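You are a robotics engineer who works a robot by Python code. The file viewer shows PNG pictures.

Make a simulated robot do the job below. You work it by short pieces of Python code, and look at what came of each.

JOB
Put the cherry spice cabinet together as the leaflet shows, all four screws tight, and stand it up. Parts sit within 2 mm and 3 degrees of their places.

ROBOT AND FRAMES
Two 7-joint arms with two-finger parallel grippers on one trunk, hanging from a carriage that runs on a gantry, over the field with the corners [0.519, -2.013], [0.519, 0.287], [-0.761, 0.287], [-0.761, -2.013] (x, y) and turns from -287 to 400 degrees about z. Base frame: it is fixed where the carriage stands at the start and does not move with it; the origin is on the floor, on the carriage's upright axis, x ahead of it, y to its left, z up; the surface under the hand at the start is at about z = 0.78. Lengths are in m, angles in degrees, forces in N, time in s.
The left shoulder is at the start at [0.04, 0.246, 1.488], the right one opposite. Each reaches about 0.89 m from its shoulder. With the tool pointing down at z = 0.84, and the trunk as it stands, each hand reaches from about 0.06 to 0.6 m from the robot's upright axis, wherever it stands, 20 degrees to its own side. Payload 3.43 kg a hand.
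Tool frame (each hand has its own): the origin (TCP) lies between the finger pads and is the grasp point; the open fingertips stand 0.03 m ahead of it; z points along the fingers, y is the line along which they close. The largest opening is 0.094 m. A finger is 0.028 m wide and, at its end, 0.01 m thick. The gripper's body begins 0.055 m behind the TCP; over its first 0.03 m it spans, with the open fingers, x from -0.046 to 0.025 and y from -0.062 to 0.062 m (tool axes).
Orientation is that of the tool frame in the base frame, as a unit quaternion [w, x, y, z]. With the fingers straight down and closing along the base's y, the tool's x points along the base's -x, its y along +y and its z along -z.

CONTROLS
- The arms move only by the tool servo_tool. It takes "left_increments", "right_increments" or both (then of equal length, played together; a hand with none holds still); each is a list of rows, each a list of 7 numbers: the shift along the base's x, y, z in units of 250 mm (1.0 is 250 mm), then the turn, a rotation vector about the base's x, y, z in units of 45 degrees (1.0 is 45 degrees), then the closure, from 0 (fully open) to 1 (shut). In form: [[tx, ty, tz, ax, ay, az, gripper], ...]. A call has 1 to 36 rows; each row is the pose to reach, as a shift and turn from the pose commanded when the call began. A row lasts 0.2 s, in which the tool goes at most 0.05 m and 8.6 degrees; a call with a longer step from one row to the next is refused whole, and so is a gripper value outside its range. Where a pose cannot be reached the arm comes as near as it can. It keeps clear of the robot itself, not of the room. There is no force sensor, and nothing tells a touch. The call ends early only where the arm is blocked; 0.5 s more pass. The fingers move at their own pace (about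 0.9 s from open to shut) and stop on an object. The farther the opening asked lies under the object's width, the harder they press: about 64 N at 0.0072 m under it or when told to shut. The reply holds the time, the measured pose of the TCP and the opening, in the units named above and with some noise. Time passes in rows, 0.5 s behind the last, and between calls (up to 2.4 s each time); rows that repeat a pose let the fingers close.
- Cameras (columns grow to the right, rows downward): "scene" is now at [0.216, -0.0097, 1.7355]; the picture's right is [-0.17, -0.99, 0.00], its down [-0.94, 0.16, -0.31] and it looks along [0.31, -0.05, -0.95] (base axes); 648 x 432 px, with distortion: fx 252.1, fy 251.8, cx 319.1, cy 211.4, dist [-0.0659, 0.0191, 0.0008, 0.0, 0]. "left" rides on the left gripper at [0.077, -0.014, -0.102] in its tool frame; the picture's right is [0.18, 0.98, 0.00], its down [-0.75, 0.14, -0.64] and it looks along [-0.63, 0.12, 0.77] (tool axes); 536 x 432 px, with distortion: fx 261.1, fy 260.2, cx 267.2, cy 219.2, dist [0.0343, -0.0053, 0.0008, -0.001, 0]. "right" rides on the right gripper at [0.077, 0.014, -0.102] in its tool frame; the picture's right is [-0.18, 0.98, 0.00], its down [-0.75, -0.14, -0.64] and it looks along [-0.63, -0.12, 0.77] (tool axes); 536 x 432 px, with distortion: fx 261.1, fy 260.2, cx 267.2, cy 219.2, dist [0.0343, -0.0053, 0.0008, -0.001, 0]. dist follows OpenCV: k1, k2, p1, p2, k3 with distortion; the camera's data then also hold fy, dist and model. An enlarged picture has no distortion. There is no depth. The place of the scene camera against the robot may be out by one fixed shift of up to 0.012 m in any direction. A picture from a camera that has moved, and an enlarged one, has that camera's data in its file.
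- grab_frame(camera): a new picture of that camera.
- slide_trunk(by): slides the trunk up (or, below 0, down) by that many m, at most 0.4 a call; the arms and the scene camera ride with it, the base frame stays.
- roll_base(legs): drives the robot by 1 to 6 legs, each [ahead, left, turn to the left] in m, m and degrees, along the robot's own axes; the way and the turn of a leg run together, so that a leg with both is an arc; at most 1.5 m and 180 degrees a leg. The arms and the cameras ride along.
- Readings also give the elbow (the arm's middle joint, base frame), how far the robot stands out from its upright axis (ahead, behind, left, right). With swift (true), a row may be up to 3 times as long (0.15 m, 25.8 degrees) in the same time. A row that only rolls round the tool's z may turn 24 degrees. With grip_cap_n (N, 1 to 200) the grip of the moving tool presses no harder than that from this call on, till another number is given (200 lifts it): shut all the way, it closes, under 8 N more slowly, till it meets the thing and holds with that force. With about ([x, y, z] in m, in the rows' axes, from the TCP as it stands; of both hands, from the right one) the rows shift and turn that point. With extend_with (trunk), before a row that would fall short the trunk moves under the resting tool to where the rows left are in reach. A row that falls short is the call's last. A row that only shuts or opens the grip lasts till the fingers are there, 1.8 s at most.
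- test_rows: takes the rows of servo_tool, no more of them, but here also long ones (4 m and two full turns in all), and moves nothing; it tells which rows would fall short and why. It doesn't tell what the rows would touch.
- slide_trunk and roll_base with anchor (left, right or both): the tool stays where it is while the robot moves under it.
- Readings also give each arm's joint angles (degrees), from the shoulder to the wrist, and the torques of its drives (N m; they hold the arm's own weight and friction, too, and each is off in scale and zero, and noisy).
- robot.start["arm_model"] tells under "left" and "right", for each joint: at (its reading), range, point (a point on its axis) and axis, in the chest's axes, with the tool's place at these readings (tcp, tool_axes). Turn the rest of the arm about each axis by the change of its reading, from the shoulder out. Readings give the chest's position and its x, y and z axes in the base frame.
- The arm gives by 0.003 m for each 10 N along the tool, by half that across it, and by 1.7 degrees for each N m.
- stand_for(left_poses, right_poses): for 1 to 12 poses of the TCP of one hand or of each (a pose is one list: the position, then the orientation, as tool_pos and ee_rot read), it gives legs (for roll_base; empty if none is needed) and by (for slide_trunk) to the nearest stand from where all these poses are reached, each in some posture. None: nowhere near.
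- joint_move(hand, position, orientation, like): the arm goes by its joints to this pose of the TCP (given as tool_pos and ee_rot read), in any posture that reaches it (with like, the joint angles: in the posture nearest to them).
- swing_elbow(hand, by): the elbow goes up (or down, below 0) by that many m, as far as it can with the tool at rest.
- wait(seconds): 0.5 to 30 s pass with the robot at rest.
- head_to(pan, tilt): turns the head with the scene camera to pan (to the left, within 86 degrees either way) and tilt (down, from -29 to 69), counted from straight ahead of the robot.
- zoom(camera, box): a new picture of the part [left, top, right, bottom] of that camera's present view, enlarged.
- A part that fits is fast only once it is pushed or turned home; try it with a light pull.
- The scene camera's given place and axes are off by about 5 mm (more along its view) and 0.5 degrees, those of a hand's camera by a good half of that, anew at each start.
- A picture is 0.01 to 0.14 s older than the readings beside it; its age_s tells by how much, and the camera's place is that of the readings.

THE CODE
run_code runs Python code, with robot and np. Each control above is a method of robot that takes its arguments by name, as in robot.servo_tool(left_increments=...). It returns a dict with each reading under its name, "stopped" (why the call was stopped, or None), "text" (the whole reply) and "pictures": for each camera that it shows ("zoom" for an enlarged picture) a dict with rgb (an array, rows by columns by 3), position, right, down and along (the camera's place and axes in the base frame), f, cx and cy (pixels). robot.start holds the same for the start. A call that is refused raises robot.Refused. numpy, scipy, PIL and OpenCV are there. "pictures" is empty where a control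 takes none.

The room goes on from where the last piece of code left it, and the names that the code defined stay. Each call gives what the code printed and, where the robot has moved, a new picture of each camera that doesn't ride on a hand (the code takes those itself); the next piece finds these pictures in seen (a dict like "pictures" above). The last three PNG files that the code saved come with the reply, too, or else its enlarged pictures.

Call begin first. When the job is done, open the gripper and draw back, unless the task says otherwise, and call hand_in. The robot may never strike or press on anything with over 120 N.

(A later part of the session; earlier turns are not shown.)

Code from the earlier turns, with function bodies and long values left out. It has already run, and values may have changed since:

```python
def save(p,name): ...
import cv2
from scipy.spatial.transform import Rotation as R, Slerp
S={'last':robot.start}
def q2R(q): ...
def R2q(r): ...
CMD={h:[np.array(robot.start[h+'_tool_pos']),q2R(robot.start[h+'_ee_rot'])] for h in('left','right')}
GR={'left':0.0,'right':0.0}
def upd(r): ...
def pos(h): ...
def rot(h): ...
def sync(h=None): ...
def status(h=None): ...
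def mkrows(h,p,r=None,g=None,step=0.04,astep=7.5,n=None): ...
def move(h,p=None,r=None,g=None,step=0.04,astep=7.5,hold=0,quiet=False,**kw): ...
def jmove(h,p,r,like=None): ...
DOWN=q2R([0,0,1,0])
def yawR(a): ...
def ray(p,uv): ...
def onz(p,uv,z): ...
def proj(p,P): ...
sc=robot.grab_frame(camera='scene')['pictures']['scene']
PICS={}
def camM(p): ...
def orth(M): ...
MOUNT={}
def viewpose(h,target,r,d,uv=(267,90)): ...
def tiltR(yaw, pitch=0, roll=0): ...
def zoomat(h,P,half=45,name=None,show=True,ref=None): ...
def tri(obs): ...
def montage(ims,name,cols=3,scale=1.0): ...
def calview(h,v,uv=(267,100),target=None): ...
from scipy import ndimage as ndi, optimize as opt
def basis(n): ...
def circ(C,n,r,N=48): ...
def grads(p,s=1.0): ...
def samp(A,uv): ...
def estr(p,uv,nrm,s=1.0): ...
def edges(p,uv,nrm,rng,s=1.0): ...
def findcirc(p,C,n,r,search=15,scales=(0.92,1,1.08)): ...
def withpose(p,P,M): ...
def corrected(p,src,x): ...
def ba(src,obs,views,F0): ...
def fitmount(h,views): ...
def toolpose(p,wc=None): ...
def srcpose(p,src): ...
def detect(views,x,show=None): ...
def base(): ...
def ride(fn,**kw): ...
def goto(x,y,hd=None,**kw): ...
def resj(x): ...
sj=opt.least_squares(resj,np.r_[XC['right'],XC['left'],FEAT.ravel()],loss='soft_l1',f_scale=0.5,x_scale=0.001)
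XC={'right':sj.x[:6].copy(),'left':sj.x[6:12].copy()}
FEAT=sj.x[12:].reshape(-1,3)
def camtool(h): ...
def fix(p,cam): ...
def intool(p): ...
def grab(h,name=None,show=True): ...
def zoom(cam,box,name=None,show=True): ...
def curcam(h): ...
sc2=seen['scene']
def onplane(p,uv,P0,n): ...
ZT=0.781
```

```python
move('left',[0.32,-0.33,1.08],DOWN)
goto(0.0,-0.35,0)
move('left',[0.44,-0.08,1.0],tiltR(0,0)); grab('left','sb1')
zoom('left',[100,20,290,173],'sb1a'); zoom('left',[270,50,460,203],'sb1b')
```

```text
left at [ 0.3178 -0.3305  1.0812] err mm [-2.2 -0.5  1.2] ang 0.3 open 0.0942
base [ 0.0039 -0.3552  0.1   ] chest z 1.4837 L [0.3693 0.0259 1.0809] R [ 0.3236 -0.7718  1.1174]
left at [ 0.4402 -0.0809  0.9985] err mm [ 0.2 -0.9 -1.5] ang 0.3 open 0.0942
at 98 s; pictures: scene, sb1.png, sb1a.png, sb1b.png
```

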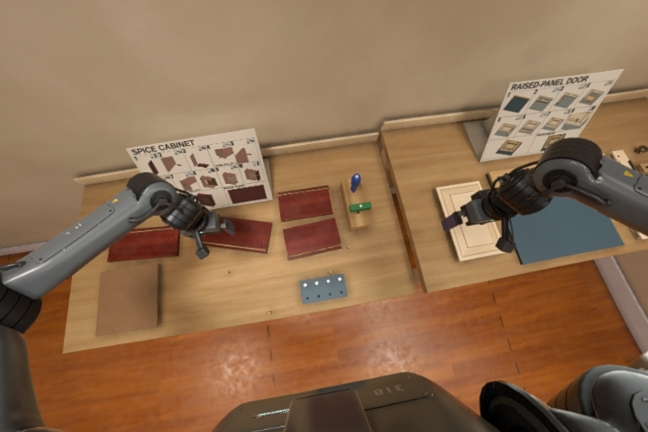

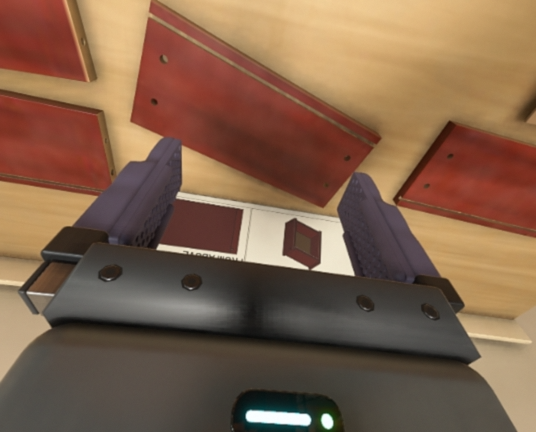

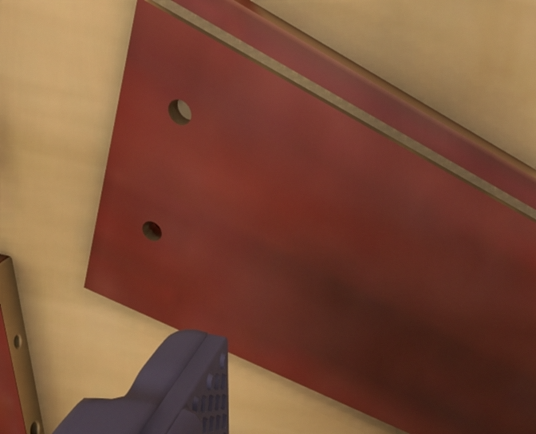

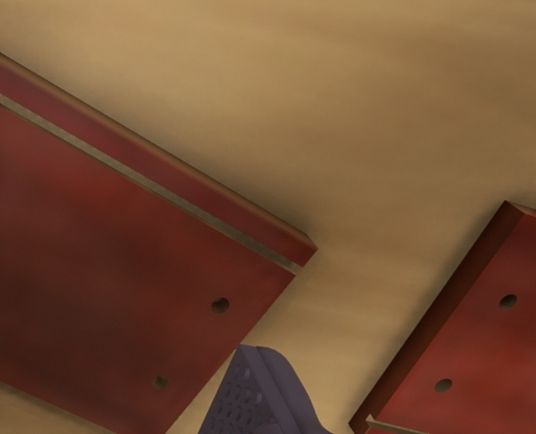

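```python
def look(h,target,r,d,uv=(267,100)):
    return move(h,viewpose(h,target,r,d,uv),r,hold=1,quiet=True)
p=PICS['sb1']; ZS=ZT+0.015
print(onz(p,[(152,0),(131,121),(323,208),(381,139),(164,59),(154,101),(347,158),(330,179)],ZS))
print(onz(p,[(450,156),(427,185),(453,122),(399,199)],ZS))
look('left',[0.485,-0.08,ZS],tiltR(-5,-15),0.30)
grab('left','sb2')
HB=onz(p,[(164,59),(154,101),(347,158),(330,179)],ZS)
zoomat('left',HB[:2],30,'sb2a'); zoomat('left',HB[2:],30,'sb2b')
```

```text
[[ 0.3846 -0.1952  0.796 ]
 [ 0.4986 -0.2278  0.796 ]
 [ 0.5725  0.0291  0.796 ]
 [ 0.4598  0.0618  0.796 ]
 [ 0.428  -0.1876  0.796 ]
 [ 0.4707 -0.2005  0.796 ]
 [ 0.491   0.0321  0.796 ]
 [ 0.5242  0.022   0.796 ]]
[[0.4635 0.1545 0.796 ]
 [0.507  0.1518 0.796 ]
 [0.4258 0.1311 0.796 ]
 [0.5355 0.1275 0.796 ]]
at 99 s; pictures: scene, sb2.png, sb2a.png, sb2b.png
```

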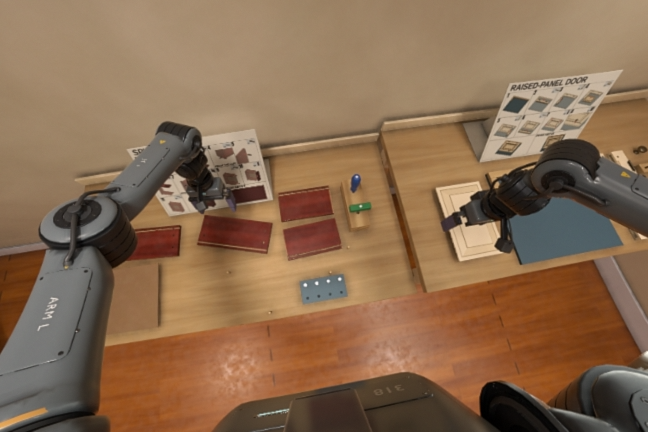

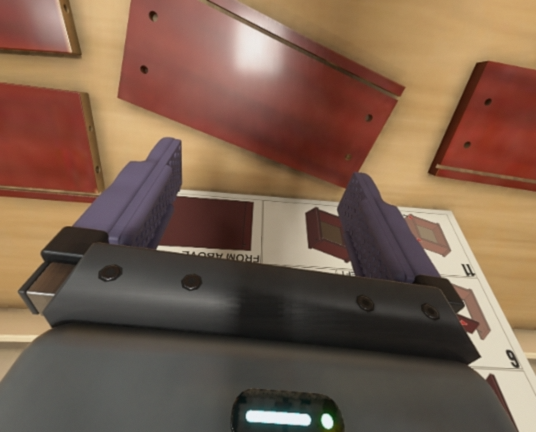

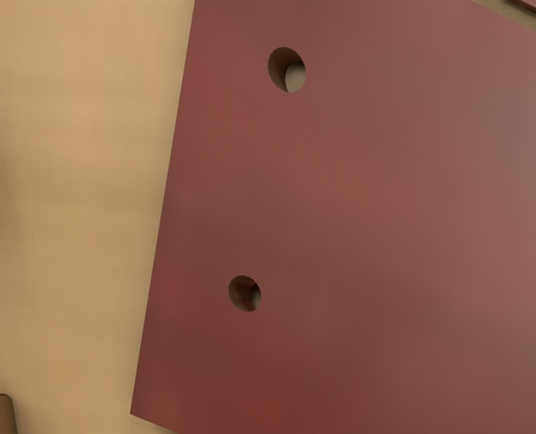

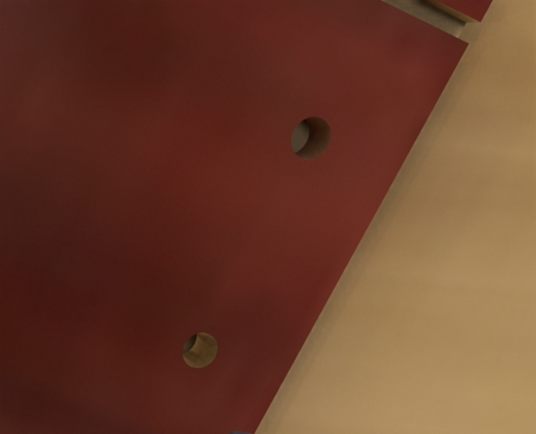

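```python
def meascirc(p,uv,P0,n,r,search=5,scales=(0.92,1,1.08)):
    C=onplane(p,uv,P0,np.array(n,float))[0]; f=findcirc(p,C,n,r,search,scales)
    if f is None: print('no circle'); return C
    X=onplane(p,f['c'],P0,np.array(n,float))[0]; print('  circ',X,'d %.2f q %.2f'%(f['r']*2000,f['q'])); return X
PZ=[0,0,ZS];UP=np.array([0,0,1.])
hb=[meascirc(PICS['sb2a'],(287,70),PZ,UP,.0042),meascirc(PICS['sb2a'],(245,293),PZ,UP,.0037),meascirc(PICS['sb2b'],(311,138),PZ,UP,.0042),meascirc(PICS['sb2b'],(200,350),PZ,UP,.0037)]
hb=np.array(hb); u=hb[2]-hb[0]; print(np.linalg.norm(u),np.linalg.norm(hb[3]-hb[1]),np.linalg.norm(hb[1]-hb[0]),np.linalg.norm(hb[3]-hb[2])); u/=np.linalg.norm(u); v=np.cross(u,UP)
Q=np.vstack([onz(PICS['sb2a'],[(130,413),(194,2)],ZS),onz(PICS['sb2b'],[(468,43),(481,22),(256,432)],ZS)])-hb[0]
print(np.c_[Q@u,Q@v]*1000)
move('left',[0.33,0.0,1.08],DOWN)
goto(0.0,-0.03,0)
look('left',[0.485,0.27,ZS],tiltR(10,-15),0.34,(267,110))
grab('left','sa2')
```

```text
circ [ 0.4284 -0.1882  0.796 ] d 7.79 q 0.98
  circ [ 0.4715 -0.2006  0.796 ] d 7.17 q 0.98
  circ [0.4913 0.0319 0.796 ] d 7.78 q 0.92
  circ [0.5344 0.0196 0.796 ] d 7.40 q 0.98
0.2288961344405167 0.2290025735707359 0.04478972146308251 0.0447842461209352
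[[-19.7867  79.415 ]
 [-19.9088  -4.0946]
 [248.7329 -26.3527]
 [248.9972 -30.4322]
 [249.136   55.7085]]
left at [ 0.3287 -0.0026  1.0804] err mm [-1.3 -2.6  0.4] ang 0.4 open 0.0942
base [-0.0014 -0.0256  0.2   ] chest z 1.4843 L [0.3262 0.3242 1.08  ] R [ 0.3192 -0.4466  1.1187]
at 105 s; pictures: scene, sa2.png
```

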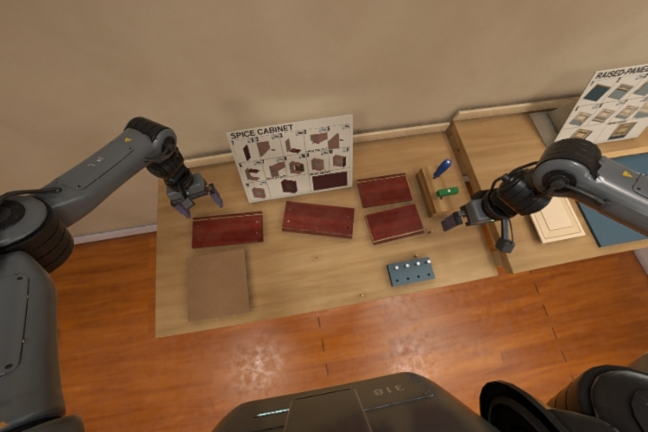

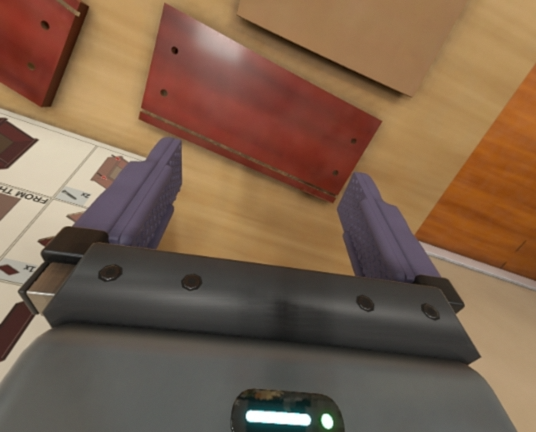

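```python
p=PICS['sa2']; HA=onz(p,[(164,92),(175,50),(335,172),(353,141)],ZS)
za=zoomat('left',HA[:2],25,'a',False); zb=zoomat('left',HA[2:],25,'b',False)
ha=np.array([meascirc(z_,proj(z_,HA[k]),PZ,UP,r_,10) for z_,k,r_ in[(za,0,.004),(za,1,.0037),(zb,2,.004),(zb,3,.0037)]])
print(np.linalg.norm(ha[2]-ha[0]),np.linalg.norm(ha[1]-ha[0]),onz(p,[(139,117),(165,4),(382,121),(332,202)],ZS))
montage([za,zb],'m',2)
move('left',[0.30,0.50,1.0],tiltR(-60,20))
move('left',[0.31,0.52,0.86],tiltR(-90,55))
grab('left','bk1')
```

```text
circ [0.5108 0.1526 0.796 ] d 7.81 q 0.92
  circ [0.4659 0.1553 0.796 ] d 7.18 q 0.98
  circ [0.5246 0.3819 0.796 ] d 7.83 q 1.00
  circ [0.4797 0.3845 0.796 ] d 7.23 q 0.96
0.22967243951573266 0.04500102908669202 [[0.5466 0.1311 0.796 ]
 [0.431  0.1384 0.796 ]
 [0.4463 0.4059 0.796 ]
 [0.5636 0.3971 0.796 ]]
left at [0.3012 0.5017 1.0011] err mm [1.2 1.7 1.1] ang 0.3 open 0.0942
!!! STOPPED None ['left hand out of reach, approached as far as the arm can: row 7 (row 7: the arm is stretched; short by 0.021 m and 7.0 degrees)']
left at [0.3071 0.5166 0.8814] err mm [-2.9 -3.4 21.4] ang 6.5 open 0.0942
at 110 s; pictures: scene, m.png, bk1.png
```

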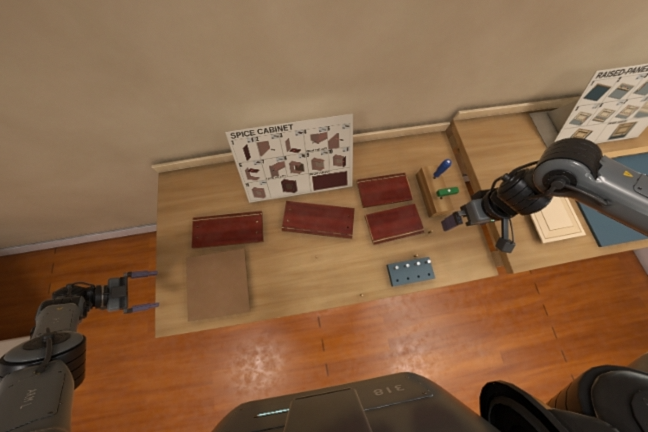

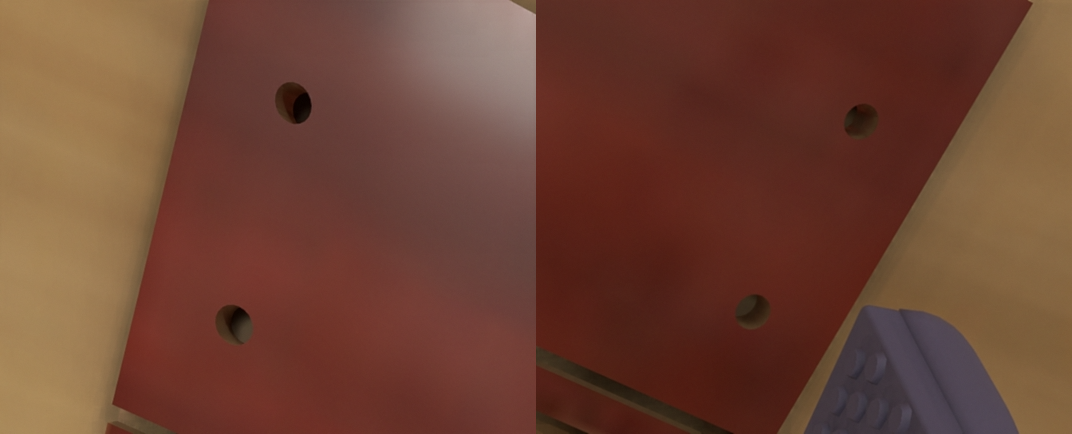

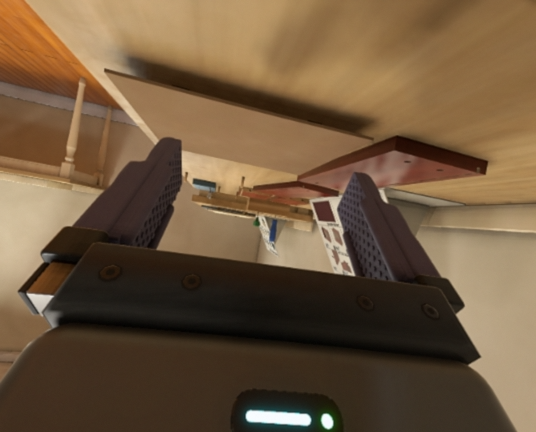

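```python
z1=zoom('left',[90,30,250,159],'bk2'); z2=zoom('left',[260,70,420,199],'bk3')
print(tri([(PICS['bk1'],(374,139)),(PICS['sa2'],(411,96))]), tri([(PICS['bk1'],(297,174)),(PICS['sa2'],(238,16))]))
```

```text
(array([0.4108, 0.424 , 0.7955]), array([0.0008, 0.0008])) (array([0.4095, 0.2079, 0.7952]), array([0.0031, 0.0031]))
at 110 s; pictures: bk2.png, bk3.png
```

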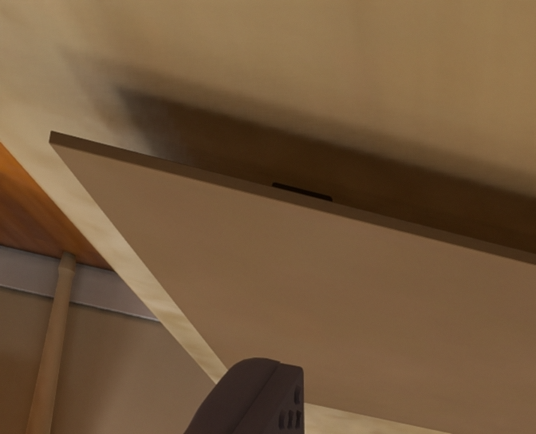

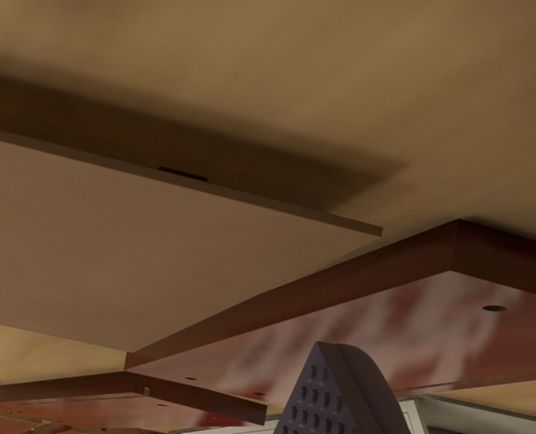

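```python
AM=robot.start['arm_model']
def fk(h,q,full=False):
    m=AM[h]; Rr=np.eye(3); t=np.zeros(3); pts=[];axs=[]
    for i in range(7):
        a=np.array(m['axis'][i]); a=a/np.linalg.norm(a); c=np.array(m['point'][i])
        pts.append(Rr@c+t); axs.append(Rr@a)
        th=np.radians(q[i]-m['at'][i]); K=np.array([[0,-a[2],a[1]],[a[2],0,-a[0]],[-a[1],a[0],0]])
        Ri=np.eye(3)+np.sin(th)*K+(1-np.cos(th))*K@K
        t=t+Rr@(c-Ri@c); Rr=Rr@Ri
    P=Rr@np.array(m['tcp'])+t; M=Rr@np.array(m['tool_axes']).T
    return (P,M,np.array(pts),np.array(axs)) if full else (P,M)
def tochest(P,M,st):
    Rz=R.from_euler('z',st[2],degrees=True).as_matrix(); return Rz.T@(np.array(P)-[st[0],st[1],st[3]]),Rz.T@M
def stand(): b=base(); return np.array([b[0],b[1],b[2],S['last']['chest position'][2]])
def ik(h,P,r,st=None,q0=None,wm=0.02):
    st=stand() if st is None else st
    Pc,Mc=tochest(P,r.as_matrix(),st); rg=np.array(AM[h]['range']); mid=rg.mean(1); hw=(rg[:,1]-rg[:,0])/2
    q0=np.clip(np.array(S['last'][h+'_joint angles'] if q0 is None else q0,float),rg[:,0]+1,rg[:,1]-1)
    def f(q):
        p,M=fk(h,q); return np.r_[(p-Pc)*100,R.from_matrix(M@Mc.T).as_rotvec()*20,wm*((q-mid)/hw)**3*3]
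    s=opt.least_squares(f,q0,bounds=(rg[:,0],rg[:,1]),x_scale=30,max_nfev=60)
    return s.x,np.linalg.norm(s.fun[:6]),np.min(np.minimum(s.x-rg[:,0],rg[:,1]-s.x)[:6])
def armpts(h,q,st=None):
    st=stand() if st is None else st
    P,M,pts,_=fk(h,q,True); Rz=R.from_euler('z',st[2],degrees=True).as_matrix()
    return np.vstack([pts,P])@Rz.T+[st[0],st[1],st[3]]
for h in('left','right'):
    print(armpts(h,S['last'][h+'_joint angles']),pos(h))
def frame(z,x):
    z=np.array(z,float);z/=np.linalg.norm(z);x=np.array(x,float);x-=z*(x@z);x/=np.linalg.norm(x); return R.from_matrix(np.stack([x,np.cross(z,x),z],1))
HUP=frame([1,0,0],[0,0,1])
def HX(roll): return R.from_euler('x',roll,degrees=True)*HUP
rng=np.random.default_rng(0)
for st in[(-0.25,-0.1,0,1.25),(-0.3,-0.1,0,1.15),(-0.2,-0.2,0,1.3),(-0.3,-0.3,0,1.25),(-0.35,-0.1,0,1.3)]:
    print(st)
    for P,r in[([0.18,0,0.789],HX(90)),([0.25,0,0.86],HX(0)),([0.25,0,0.92],HX(180))]:
        for q0 in([20,30,-20,90,0,0,0],):
            q,e,mg=ik('left',P,r,np.array(st),q0); print('   ',np.round(q),round(e,3),round(mg),armpts('left',q,np.array(st))[[3,4]].round(2).tolist())
```

```text
[[0.0379 0.1482 1.4852]
 [0.0376 0.2212 1.4852]
 [0.0732 0.294  1.4237]
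 [0.159  0.4428 1.2572]
 [0.2611 0.6218 1.0607]
 [0.295  0.6629 1.0035]
 [0.2977 0.6207 0.9684]
 [0.3043 0.517  0.8822]] [0.3071 0.5166 0.8814]
[[ 0.0391 -0.1982  1.4852]
 [ 0.0394 -0.2712  1.4852]
 [ 0.0474 -0.3723  1.4793]
 [ 0.0959 -0.6054  1.4559]
 [ 0.3295 -0.4586  1.3855]
 [ 0.3198 -0.4452  1.309 ]
 [ 0.3198 -0.4452  1.254 ]
 [ 0.3196 -0.4452  1.119 ]] [ 0.3191 -0.4464  1.1188]
(-0.25, -0.1, 0, 1.25)
    [-15.  10. -43.  91.  45.  14.  99.] 0.0 33 [[-0.27, 0.18, 0.92], [-0.09, -0.0, 0.81]]
    [   9.   22.  -66.   95.   64.  -11. -162.] 0.002 20 [[-0.15, 0.24, 0.93], [-0.02, 0.0, 0.85]]
    [ -5.  14. -45. 108.  47.  -8.   1.] 0.0 36 [[-0.21, 0.21, 0.91], [-0.02, 0.0, 0.91]]
(-0.3, -0.1, 0, 1.15)
    [ -9.  13. -44. 105.  45.  -2.  92.] 0.0 36 [[-0.29, 0.2, 0.82], [-0.09, 0.0, 0.79]]
    [  28.   27.  -77.  104.   70.  -30. -164.] 0.001 14 [[-0.11, 0.27, 0.87], [-0.01, 0.01, 0.82]]
    [  7.  13. -44. 115.  48. -24.  -5.] 0.0 29 [[-0.2, 0.2, 0.82], [-0.01, -0.0, 0.89]]
(-0.2, -0.2, 0, 1.3)
    [-24.  16. -32.  89.  39.  24. 108.] 0.0 39 [[-0.27, 0.12, 0.99], [-0.08, -0.01, 0.82]]
    [  -2.   33.  -60.   96.   61.   -1. -152.] 0.001 23 [[-0.16, 0.21, 1.0], [-0.02, 0.0, 0.86]]
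    [-16.  27. -38. 110.  44.  -0.  14.] 0.0 34 [[-0.22, 0.18, 1.0], [-0.02, 0.0, 0.92]]
(-0.3, -0.3, 0, 1.25)
    [-19.  19. -13.  92.  19.  15. 109.] 0.0 42 [[-0.34, 0.05, 0.93], [-0.09, -0.01, 0.81]]
    [  15.   47.  -66.   93.   55.  -12. -134.] 0.001 29 [[-0.18, 0.18, 1.01], [-0.02, 0.01, 0.85]]
    [ -3.  41. -34. 106.  36. -11.  32.] 0.0 38 [[-0.25, 0.16, 0.98], [-0.02, 0.01, 0.91]]
(-0.35, -0.1, 0, 1.3)
    [  1.   2. -39.  65.  41.  18. 108.] 0.0 25 [[-0.28, 0.14, 0.96], [-0.08, -0.01, 0.81]]
    [  27.   15.  -79.   65.   62.  -16. -138.] 0.0 22 [[-0.15, 0.21, 1.01], [-0.02, 0.01, 0.84]]
    [ 12.  12. -48.  83.  45.  -7.  17.] 0.0 35 [[-0.22, 0.19, 0.98], [-0.02, 0.0, 0.91]]
at 110 s; pictures: none, as the robot has not moved
```

```python
move('left',[0.30,0.50,1.0],tiltR(-60,20))
move('left',[0.30,0.40,1.08],tiltR(0,-10))
grab('left','bk4')
move('left',[0.30,0.10,1.02],tiltR(-30,0))
look('left',[0.345,-0.043,0.80],tiltR(-45,10),0.22)
grab('left','d1')
zoomat('left',[0.345,-0.043,0.80],45,'d1z')
```

```text
left at [0.3004 0.4995 1.0003] err mm [ 0.4 -0.5  0.3] ang 0.3 open 0.0942
left at [0.3018 0.3996 1.079 ] err mm [ 1.8 -0.4 -1. ] ang 0.4 open 0.0942
left at [0.2996 0.0996 1.018 ] err mm [-0.4 -0.4 -2. ] ang 0.5 open 0.0942
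at 118 s; pictures: scene, bk4.png, d1.png, d1z.png
```

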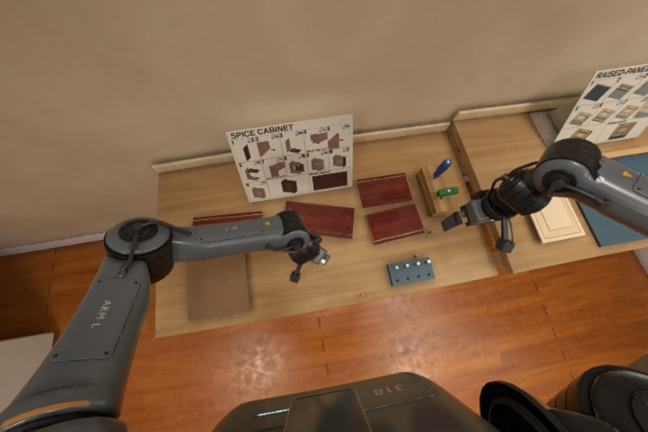

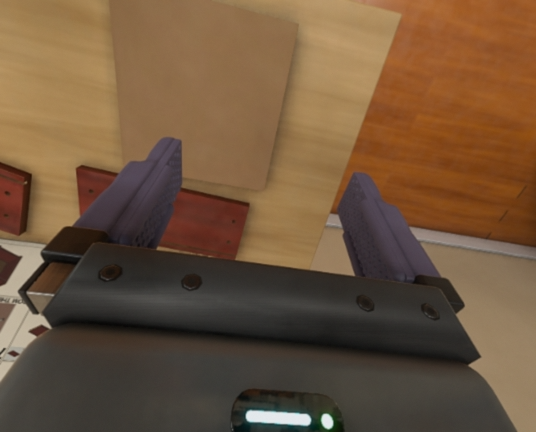

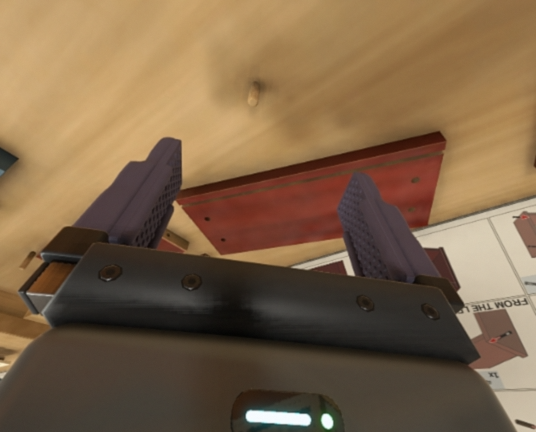

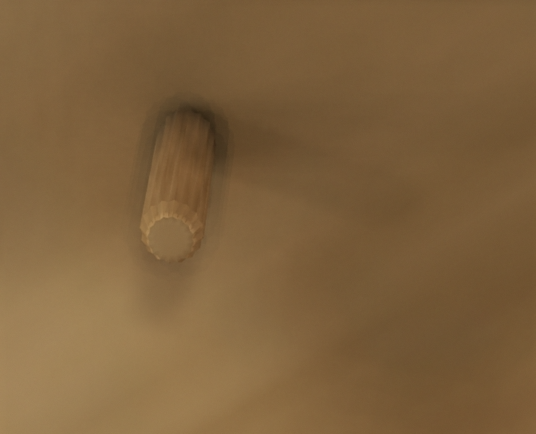

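```python
p=PICS['bk4']; print('back',onz(p,[(297,24),(265,189),(123,168),(217,0),(110,0)],0.796)); print('table',onz(p,[(402,14),(345,0),(312,262)],ZT))
look('left',[0.338,-0.043,0.80],tiltR(30,10),0.22)
zoomat('left',[0.338,-0.043,0.80],45,'d1y',False)
look('left',[0.185,-0.183,0.80],tiltR(-80,10),0.24)
grab('left','d2'); zoomat('left',[0.185,-0.183,0.80],45,'d2z',False)
move('left',[0.30,0.05,1.0],tiltR(-30,0),g=1)
zoom('left',[190,110,350,239],'fl',False)
look('right',[0.185,-0.183,0.80],tiltR(45,10),0.24)
zoomat('right',[0.185,-0.183,0.80],45,'d2y',False)
montage([PICS[k] for k in('d1y','d2z','d2y','fl')],'m',2)
```

```text
back [[0.1888 0.423  0.796 ]
 [0.4086 0.4274 0.796 ]
 [0.4161 0.207  0.796 ]
 [0.1868 0.3262 0.796 ]
 [0.2133 0.2077 0.796 ]]
table [[0.1513 0.5504 0.781 ]
 [0.1527 0.4758 0.781 ]
 [0.5532 0.5534 0.781 ]]
left at [0.2993 0.048  1.0005] err mm [-0.7 -2.   0.5] ang 0.5 open 0.0
at 128 s; pictures: scene, d2.png, m.png
```

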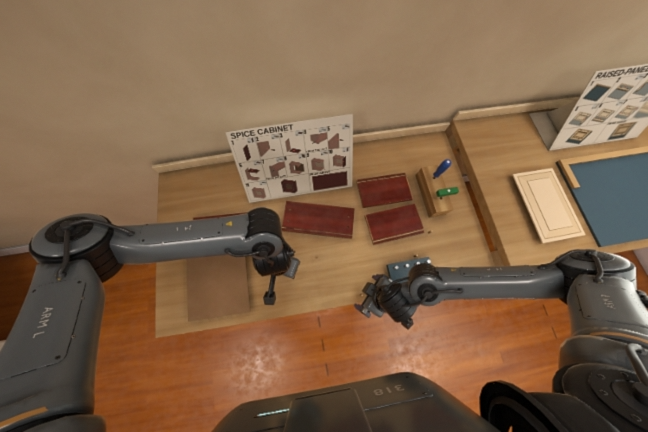

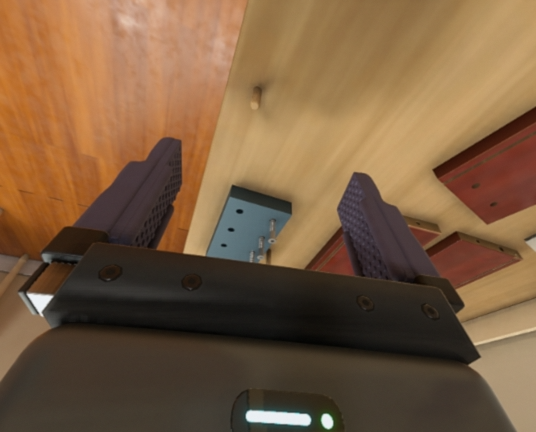

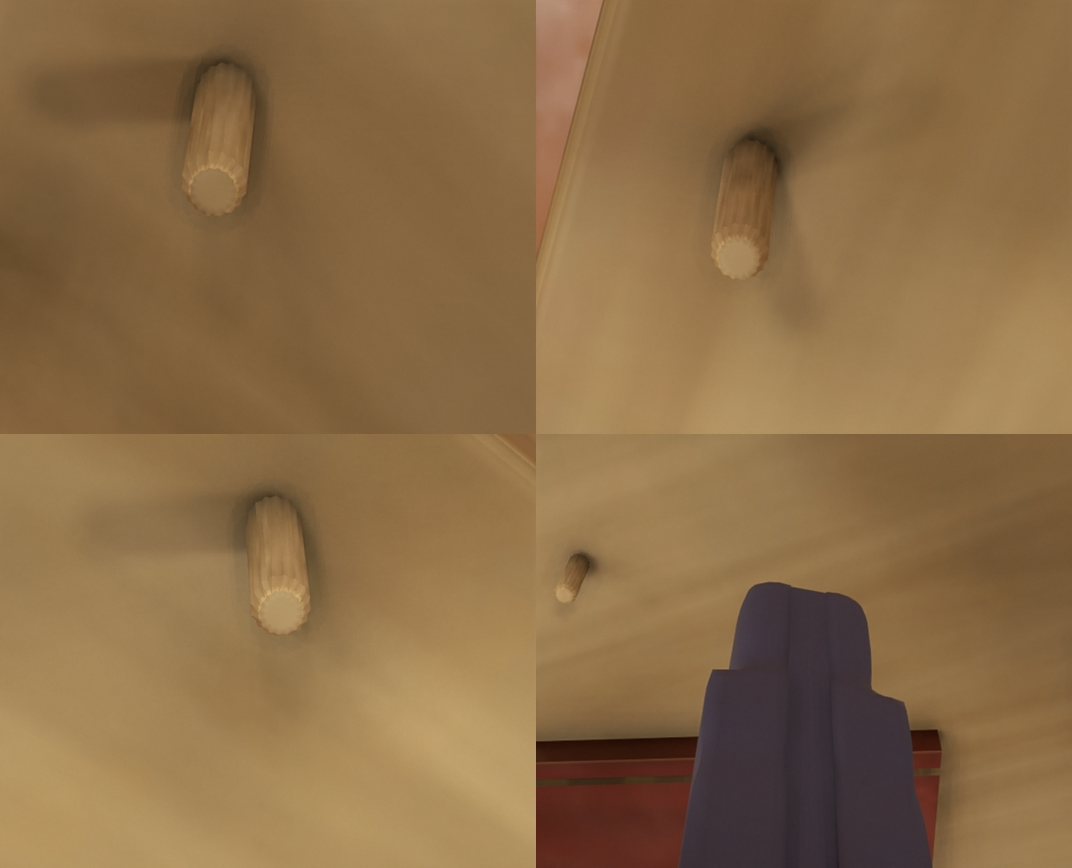

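```python
D1,e=tri([(PICS['d1z'],(170,238)),(PICS['d1y'],(213,189))]); print(D1,e)
D2,e=tri([(PICS['d2z'],(738-536,257)),(PICS['d2y'],(281,611-434))]); print(D2,e)
print('edge',onz(PICS['d2'],[(247,0),(183,252)],ZT))
print('closed tip in tool',onplane(intool(PICS['fl']),[(809-536,589-434)],[0,0,0.03],UP),onplane(intool(PICS['fl']),[(809-536,589-434),(808-536,860-434)],[0.014,0,0.0],np.array([1.,0,0])))
move('right',[0.28,-0.30,0.98],tiltR(60,10))
move('left',[0.30,0.02,0.90],tiltR(0,0),g=0.7)
look('right',[0.30,0.02,0.90],tiltR(90,35),0.28,(267,190))
grab('right','f1'); zoomat('right',[0.30,0.02,0.91],50,'f2')
```

```text
[ 0.3368 -0.0521  0.8097] [0.0001 0.0001]
[ 0.1774 -0.1874  0.8082] [0.0004 0.0004]
edge [[ 0.151  -0.133   0.781 ]
 [ 0.1528 -0.4793  0.781 ]]
closed tip in tool [[0.0142 0.0005 0.03  ]] [[ 0.014   0.0005  0.0305]
 [ 0.014   0.0001 -0.0333]]
right at [ 0.2803 -0.2999  0.9803] err mm [0.3 0.1 0.3] ang 0.3 open 0.094
left at [0.2991 0.0213 0.8972] err mm [-0.9  1.3 -2.8] ang 0.5 open 0.0283
at 132 s; pictures: scene, f1.png, f2.png
```

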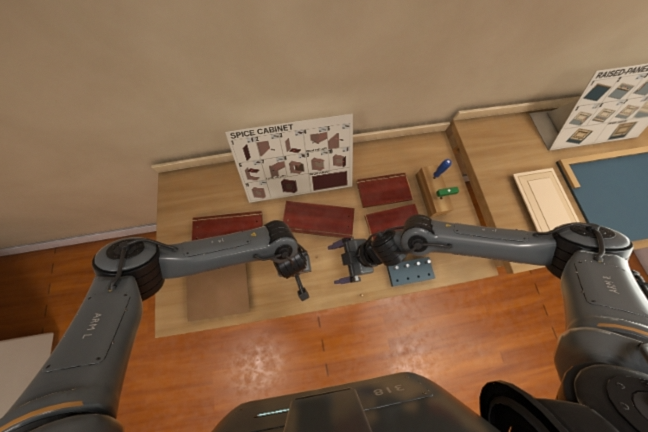

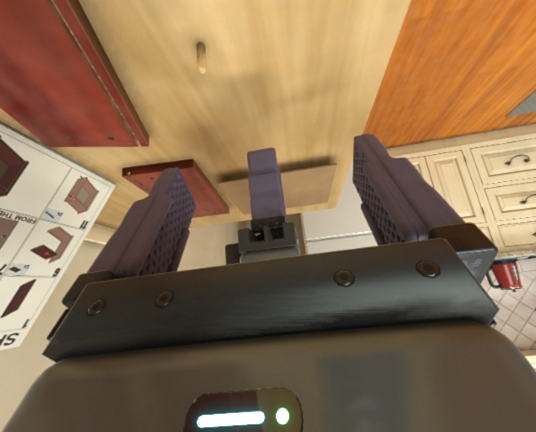

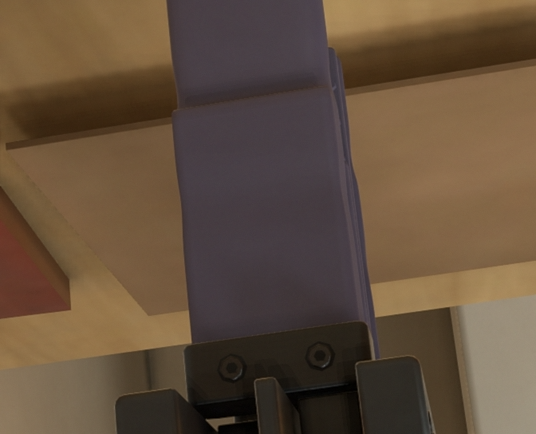

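```python
zoomat('right',[0.30,0.02,0.885],45,'f3')
move('left',[0.30,0.03,0.86],tiltR(90,0),g=0.7)
grab('right','f4'); z=zoomat('right',[0.30,0.03,0.865],55,'f5')
```

```text
left at [0.302  0.0294 0.8599] err mm [ 2.  -0.6 -0.1] ang 0.3 open 0.0283
at 136 s; pictures: scene, f3.png, f4.png, f5.png
```

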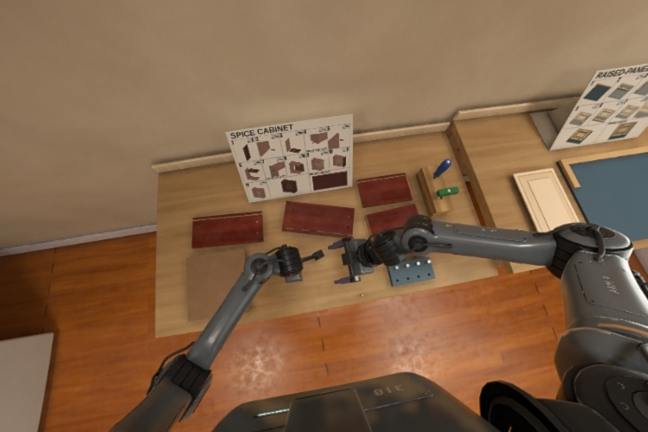

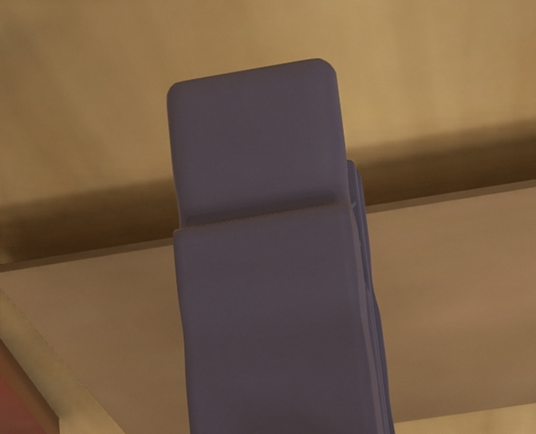

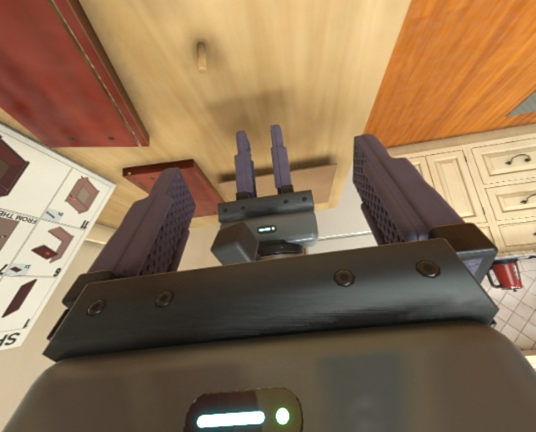

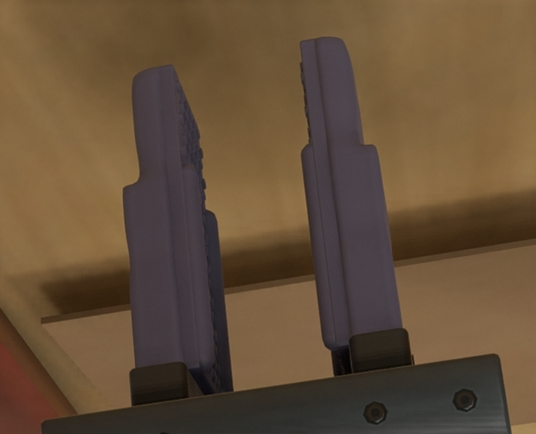

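```python
LIKE=[40,68,-75,112,-60,-28,122]
move('right',[0.30,-0.40,1.05],tiltR(45,0))
move('left',[0.30,0.03,0.95])
jmove('left',[0.33,0.0,0.96],tiltR(-30),like=[40,68,-75,112,-60,-28,92])
def tcpfor(P,r,off): return np.array(P)-r.apply(off)
def gopen(w): return float(np.clip(1-w/0.094,0,1))
r=tiltR(-30)
ZT=0.7805; ZS=ZT+0.015
pd=tcpfor([D1[0],D1[1],ZT],r,[0.007,0,0.0445])
move('left',pd+[0,0,0.035],r,g=gopen(0.03),hold=1)
z=zoom('left',[215,75,335,172],'a')
print(onz(z,proj(z,D1),D1[2]),proj(z,D1))
f=meascirc(z,proj(z,D1),D1,UP,0.0028,10)
```

```text
right at [ 0.3009 -0.3978  1.0492] err mm [ 0.9  2.2 -0.8] ang 0.4 open 0.094
left at [0.3012 0.0299 0.9502] err mm [ 1.2 -0.1  0.2] ang 0.2 open 0.0283
left jmove err [-0.1  0.3 -0.5] None [61.2, 14.0, -104.0, 93.8, -70.3, -29.0, 138.1]
left at [ 0.3444 -0.0565  0.8609] err mm [ 1.5 -0.9  0.9] ang 0.2 open 0.0298
[[ 0.3368 -0.0521  0.8097]] [[236.2916 334.1136]]
  circ [ 0.3365 -0.0517  0.8097] d 5.43 q 0.85
at 144 s; pictures: scene, a.png
```

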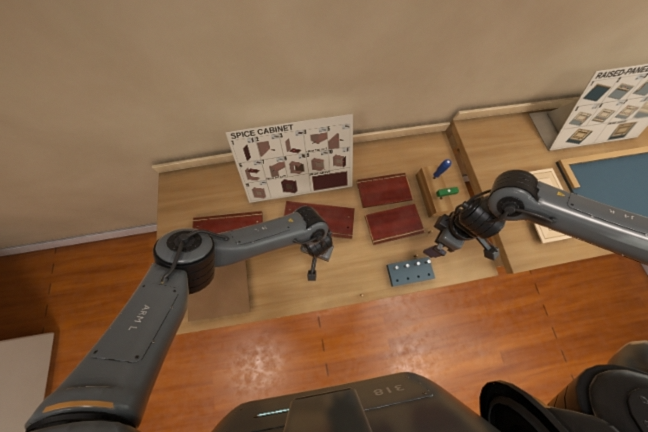

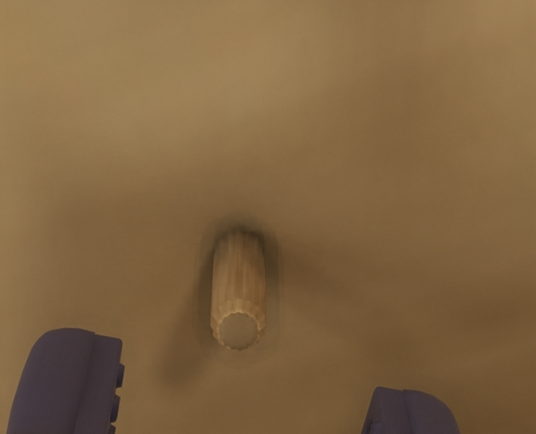

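```python
def drawc(p,items,name=None,col=(0,255,0)):
    im=p['rgb'].copy()
    for P in items:
        P=np.array(P,float).reshape(-1,3); uv=proj(p,P)
        if len(P)==1: cv2.drawMarker(im,tuple(int(round(x)) for x in uv[0]),col,cv2.MARKER_CROSS,8,1)
        else: cv2.polylines(im,[np.round(uv*16).astype(np.int32)],len(P)>2,col,1,cv2.LINE_AA,4)
    if name: save(im,name+'.png')
    return im
D1[:2]=[0.3366,-0.0519]
pd=tcpfor([D1[0],D1[1],ZT],r,[0.007,0,0.0445])
move('left',pd,r,g=gopen(0.02),hold=1,step=0.02)
z=zoom('left',[220,130,310,203],'dg0')
print(z['TP'],z['TR'].T@(D1-z['TP']))
f=meascirc(z,proj(z,D1),D1,UP,0.0028,10); print(z['TR'].T@(f-z['TP']))
drawc(z,[circ([D1[0],D1[1],ZT],UP,0.0028),circ(D1,UP,0.0028)],'a')
```

```text
left at [ 0.3431 -0.0551  0.8275] err mm [0.4 0.3 2.5] ang 0.2 open 0.0201
[ 0.3436 -0.0551  0.8273] [ 0.0077 -0.0008  0.0175]
  circ [ 0.3379 -0.0514  0.8097] d 5.07 q 0.27
[0.0068 0.0003 0.0175]
at 145 s; pictures: scene, dg0.png, a.png
```

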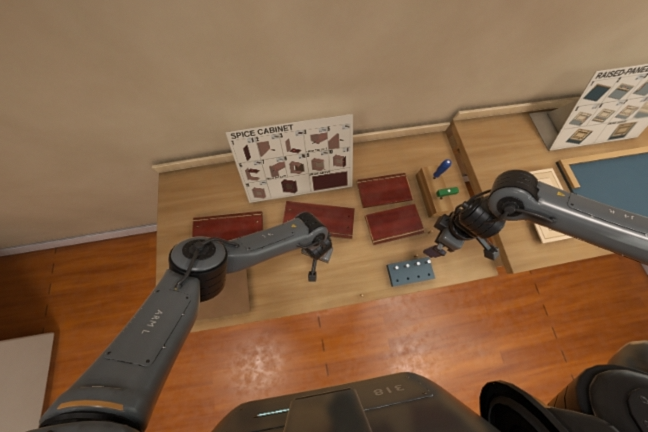

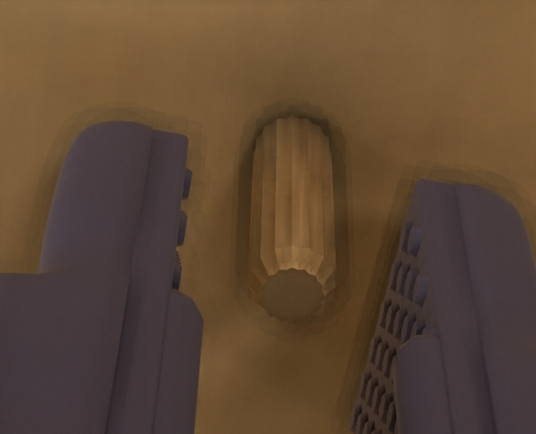

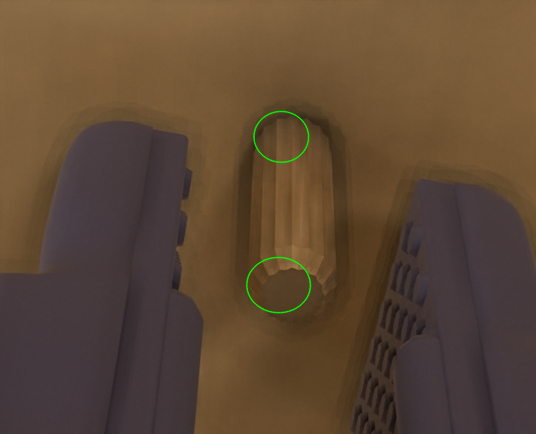

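```python
def grip(h,g,hold=2,**kw):
    res=upd(robot.servo_tool(**{h+'_increments':[[0,0,0,0,0,0,g]]*hold},**kw)); GR[h]=g; print(h,'opening',res[h+'_opening'],res['stopped']); return res
grip('left',gopen(0.009)); grip('left',1.0,3)
z=zoom('left',[220,130,310,203],'dg1',False)
move('left',pd+[0,0,0.06],step=0.02)
z=zoom('left',[220,130,310,203],'dg2',False)
H1=hb[2].copy(); H1[2]=ZS
DOFF=np.array([0.0073,0,0.0455])
r=tiltR(-30)
move('left',tcpfor(H1+[0,0,0.03],r,DOFF),r)
move('left',tcpfor(H1+[0,0,0.012],r,DOFF),r,hold=1)
z=zoom('left',[220,110,310,183],'dg3',False)
montage([PICS['dg1'],PICS['dg2'],drawc(z,[circ(H1,UP,0.004)]),drawc(intool(z),[circ(DOFF,UP,0.0028),circ(DOFF-[0,0,.0012],UP,0.004)])],'m',2)
```

```text
left opening 0.0098 None
left opening 0.0059 None
left at [ 0.3439 -0.0564  0.8863] err mm [ 1.2 -1.   1.3] ang 0.2 open 0.0059
left at [0.4976 0.0278 0.8705] err mm [-0.  -0.4 -0.5] ang 0.2 open 0.0058
left at [0.497  0.0288 0.8521] err mm [-0.6  0.6 -0.9] ang 0.2 open 0.0058
at 151 s; pictures: scene, m.png
```

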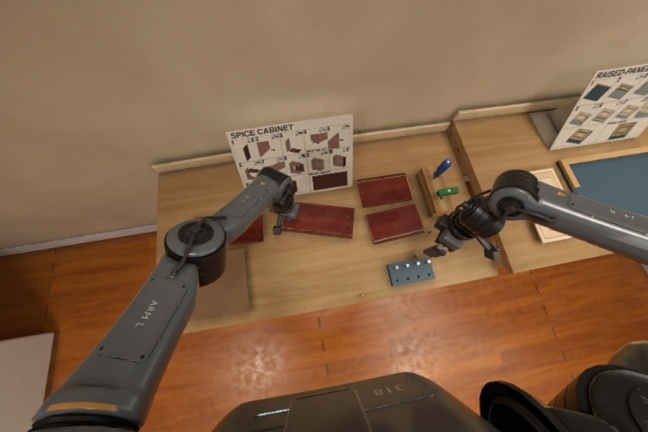

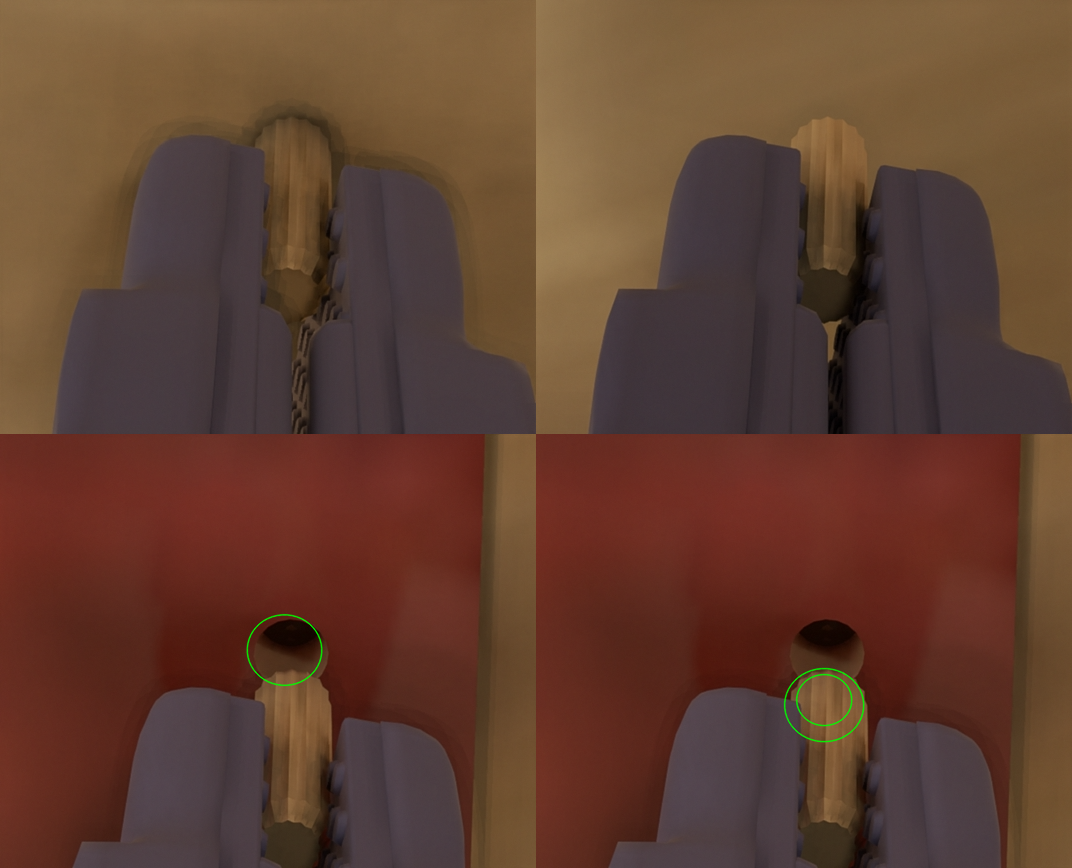

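```python
DOFF=np.array([0.0073,0.0005,0.0455])
def holeintool(z,H,rad=0.004,search=12):
    X=meascirc(z,proj(z,H),H,UP,rad,search,scales=(0.97,1.0)); return z['TR'].T@(X-z['TP'])
z=PICS['dg3']; t=holeintool(z,H1); print(t, t-DOFF)
d=z['TR']@((t-DOFF)*[1,1,0]); print(d)
move('left',CMD['left'][0]+d+[0,0,-0.008],hold=1)
z=zoom('left',[220,110,310,183],'dg4',False); t=holeintool(z,H1); print(t,t-DOFF)
montage([z,drawc(intool(z),[circ([DOFF[0],DOFF[1],t[2]],UP,0.004)])],'m',2)
```

```text
circ [0.492  0.0324 0.7955] d 7.92 q 0.71
[0.007  0.0003 0.057 ] [-0.0003 -0.0002  0.0115]
[ 0.0002 -0.0003  0.    ]
left at [0.4986 0.027  0.8453] err mm [ 0.8 -0.9  0.3] ang 0.2 open 0.0058
  circ [0.4923 0.0328 0.7955] d 7.93 q 0.62
[0.0082 0.0017 0.0494] [0.0009 0.0012 0.0039]
at 152 s; pictures: scene, m.png
```

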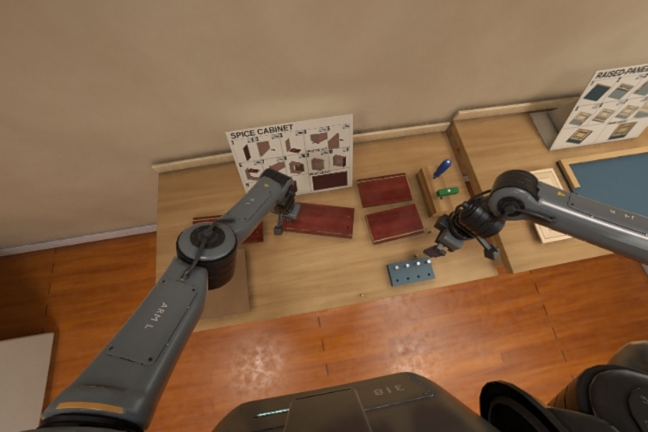

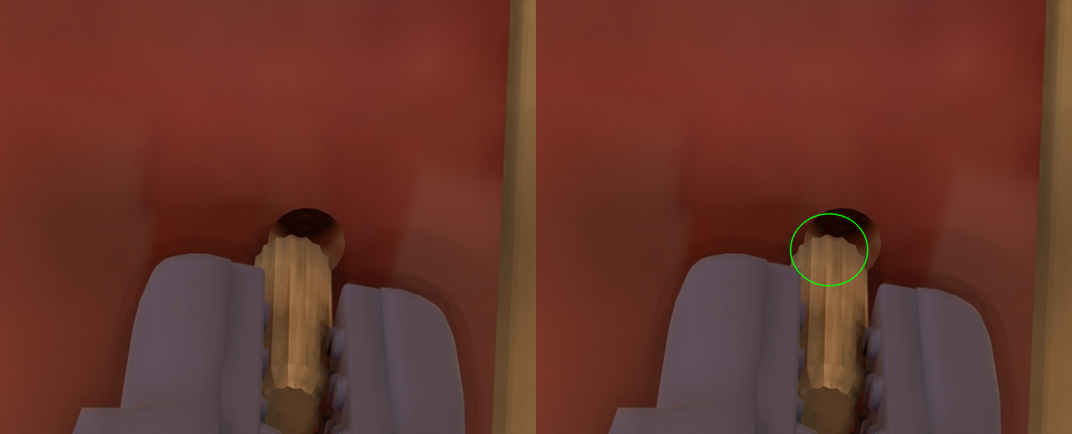

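```python
def jac(h,q,st=None):
    P,M,pts,axs=fk(h,q,True); return np.vstack([np.cross(axs,P-pts).T,axs.T])
def tq(h): return np.array(S['last'][h+'_joint torques'])
def report(h):
    print(h,'cmd',CMD[h][0],'read-cmd',np.round((pos(h)-CMD[h][0])*1000,1),'rot',np.round(np.degrees((rot(h)*CMD[h][1].inv()).as_rotvec()),2),'tq',tq(h),'open',S['last'][h+'_opening'])
report('left')
d=z['TR']@np.array([0.0005,0.0007,0])
move('left',CMD['left'][0]+d+[0,0,-0.003],hold=1,quiet=True); report('left')
ims=[zoom('left',[220,110,310,183])]
for i in range(3):
    move('left',CMD['left'][0]+[0,0,-0.002],hold=1,quiet=True); report('left'); ims.append(zoom('left',[220,110,310,183]))
montage(ims,'m',2)
```

```text
left cmd [0.4978 0.0279 0.845 ] read-cmd [ 0.8 -0.9  0.3] rot [-0.14 -0.08 -0.13] tq [19.81 -3.83  4.31 -0.53 -0.14 -0.35  0.33] open 0.0058
left cmd [0.4977 0.0288 0.842 ] read-cmd [ 1.2 -0.1  0.2] rot [-0.11  0.03 -0.13] tq [19.53 -4.48  4.13 -0.09 -0.05 -0.38  0.3 ] open 0.0058
left cmd [0.4977 0.0288 0.84  ] read-cmd [-0.8 -0.2  0.5] rot [-0.11  0.03 -0.13] tq [19.11 -5.03  3.72 -0.28  0.03 -0.28  0.33] open 0.0058
left cmd [0.4977 0.0288 0.838 ] read-cmd [1.2 0.3 2.1] rot [-0.08  0.14 -0.13] tq [17.25 -4.72  3.7  -1.66 -0.2  -0.2   0.3 ] open 0.0058
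left cmd [0.4977 0.0288 0.836 ] read-cmd [0.  0.5 1.4] rot [ 0.06  0.22 -0.13] tq [16.99 -4.52  3.51 -1.63  0.49 -0.43  0.34] open 0.0058
at 154 s; pictures: scene, m.png
```

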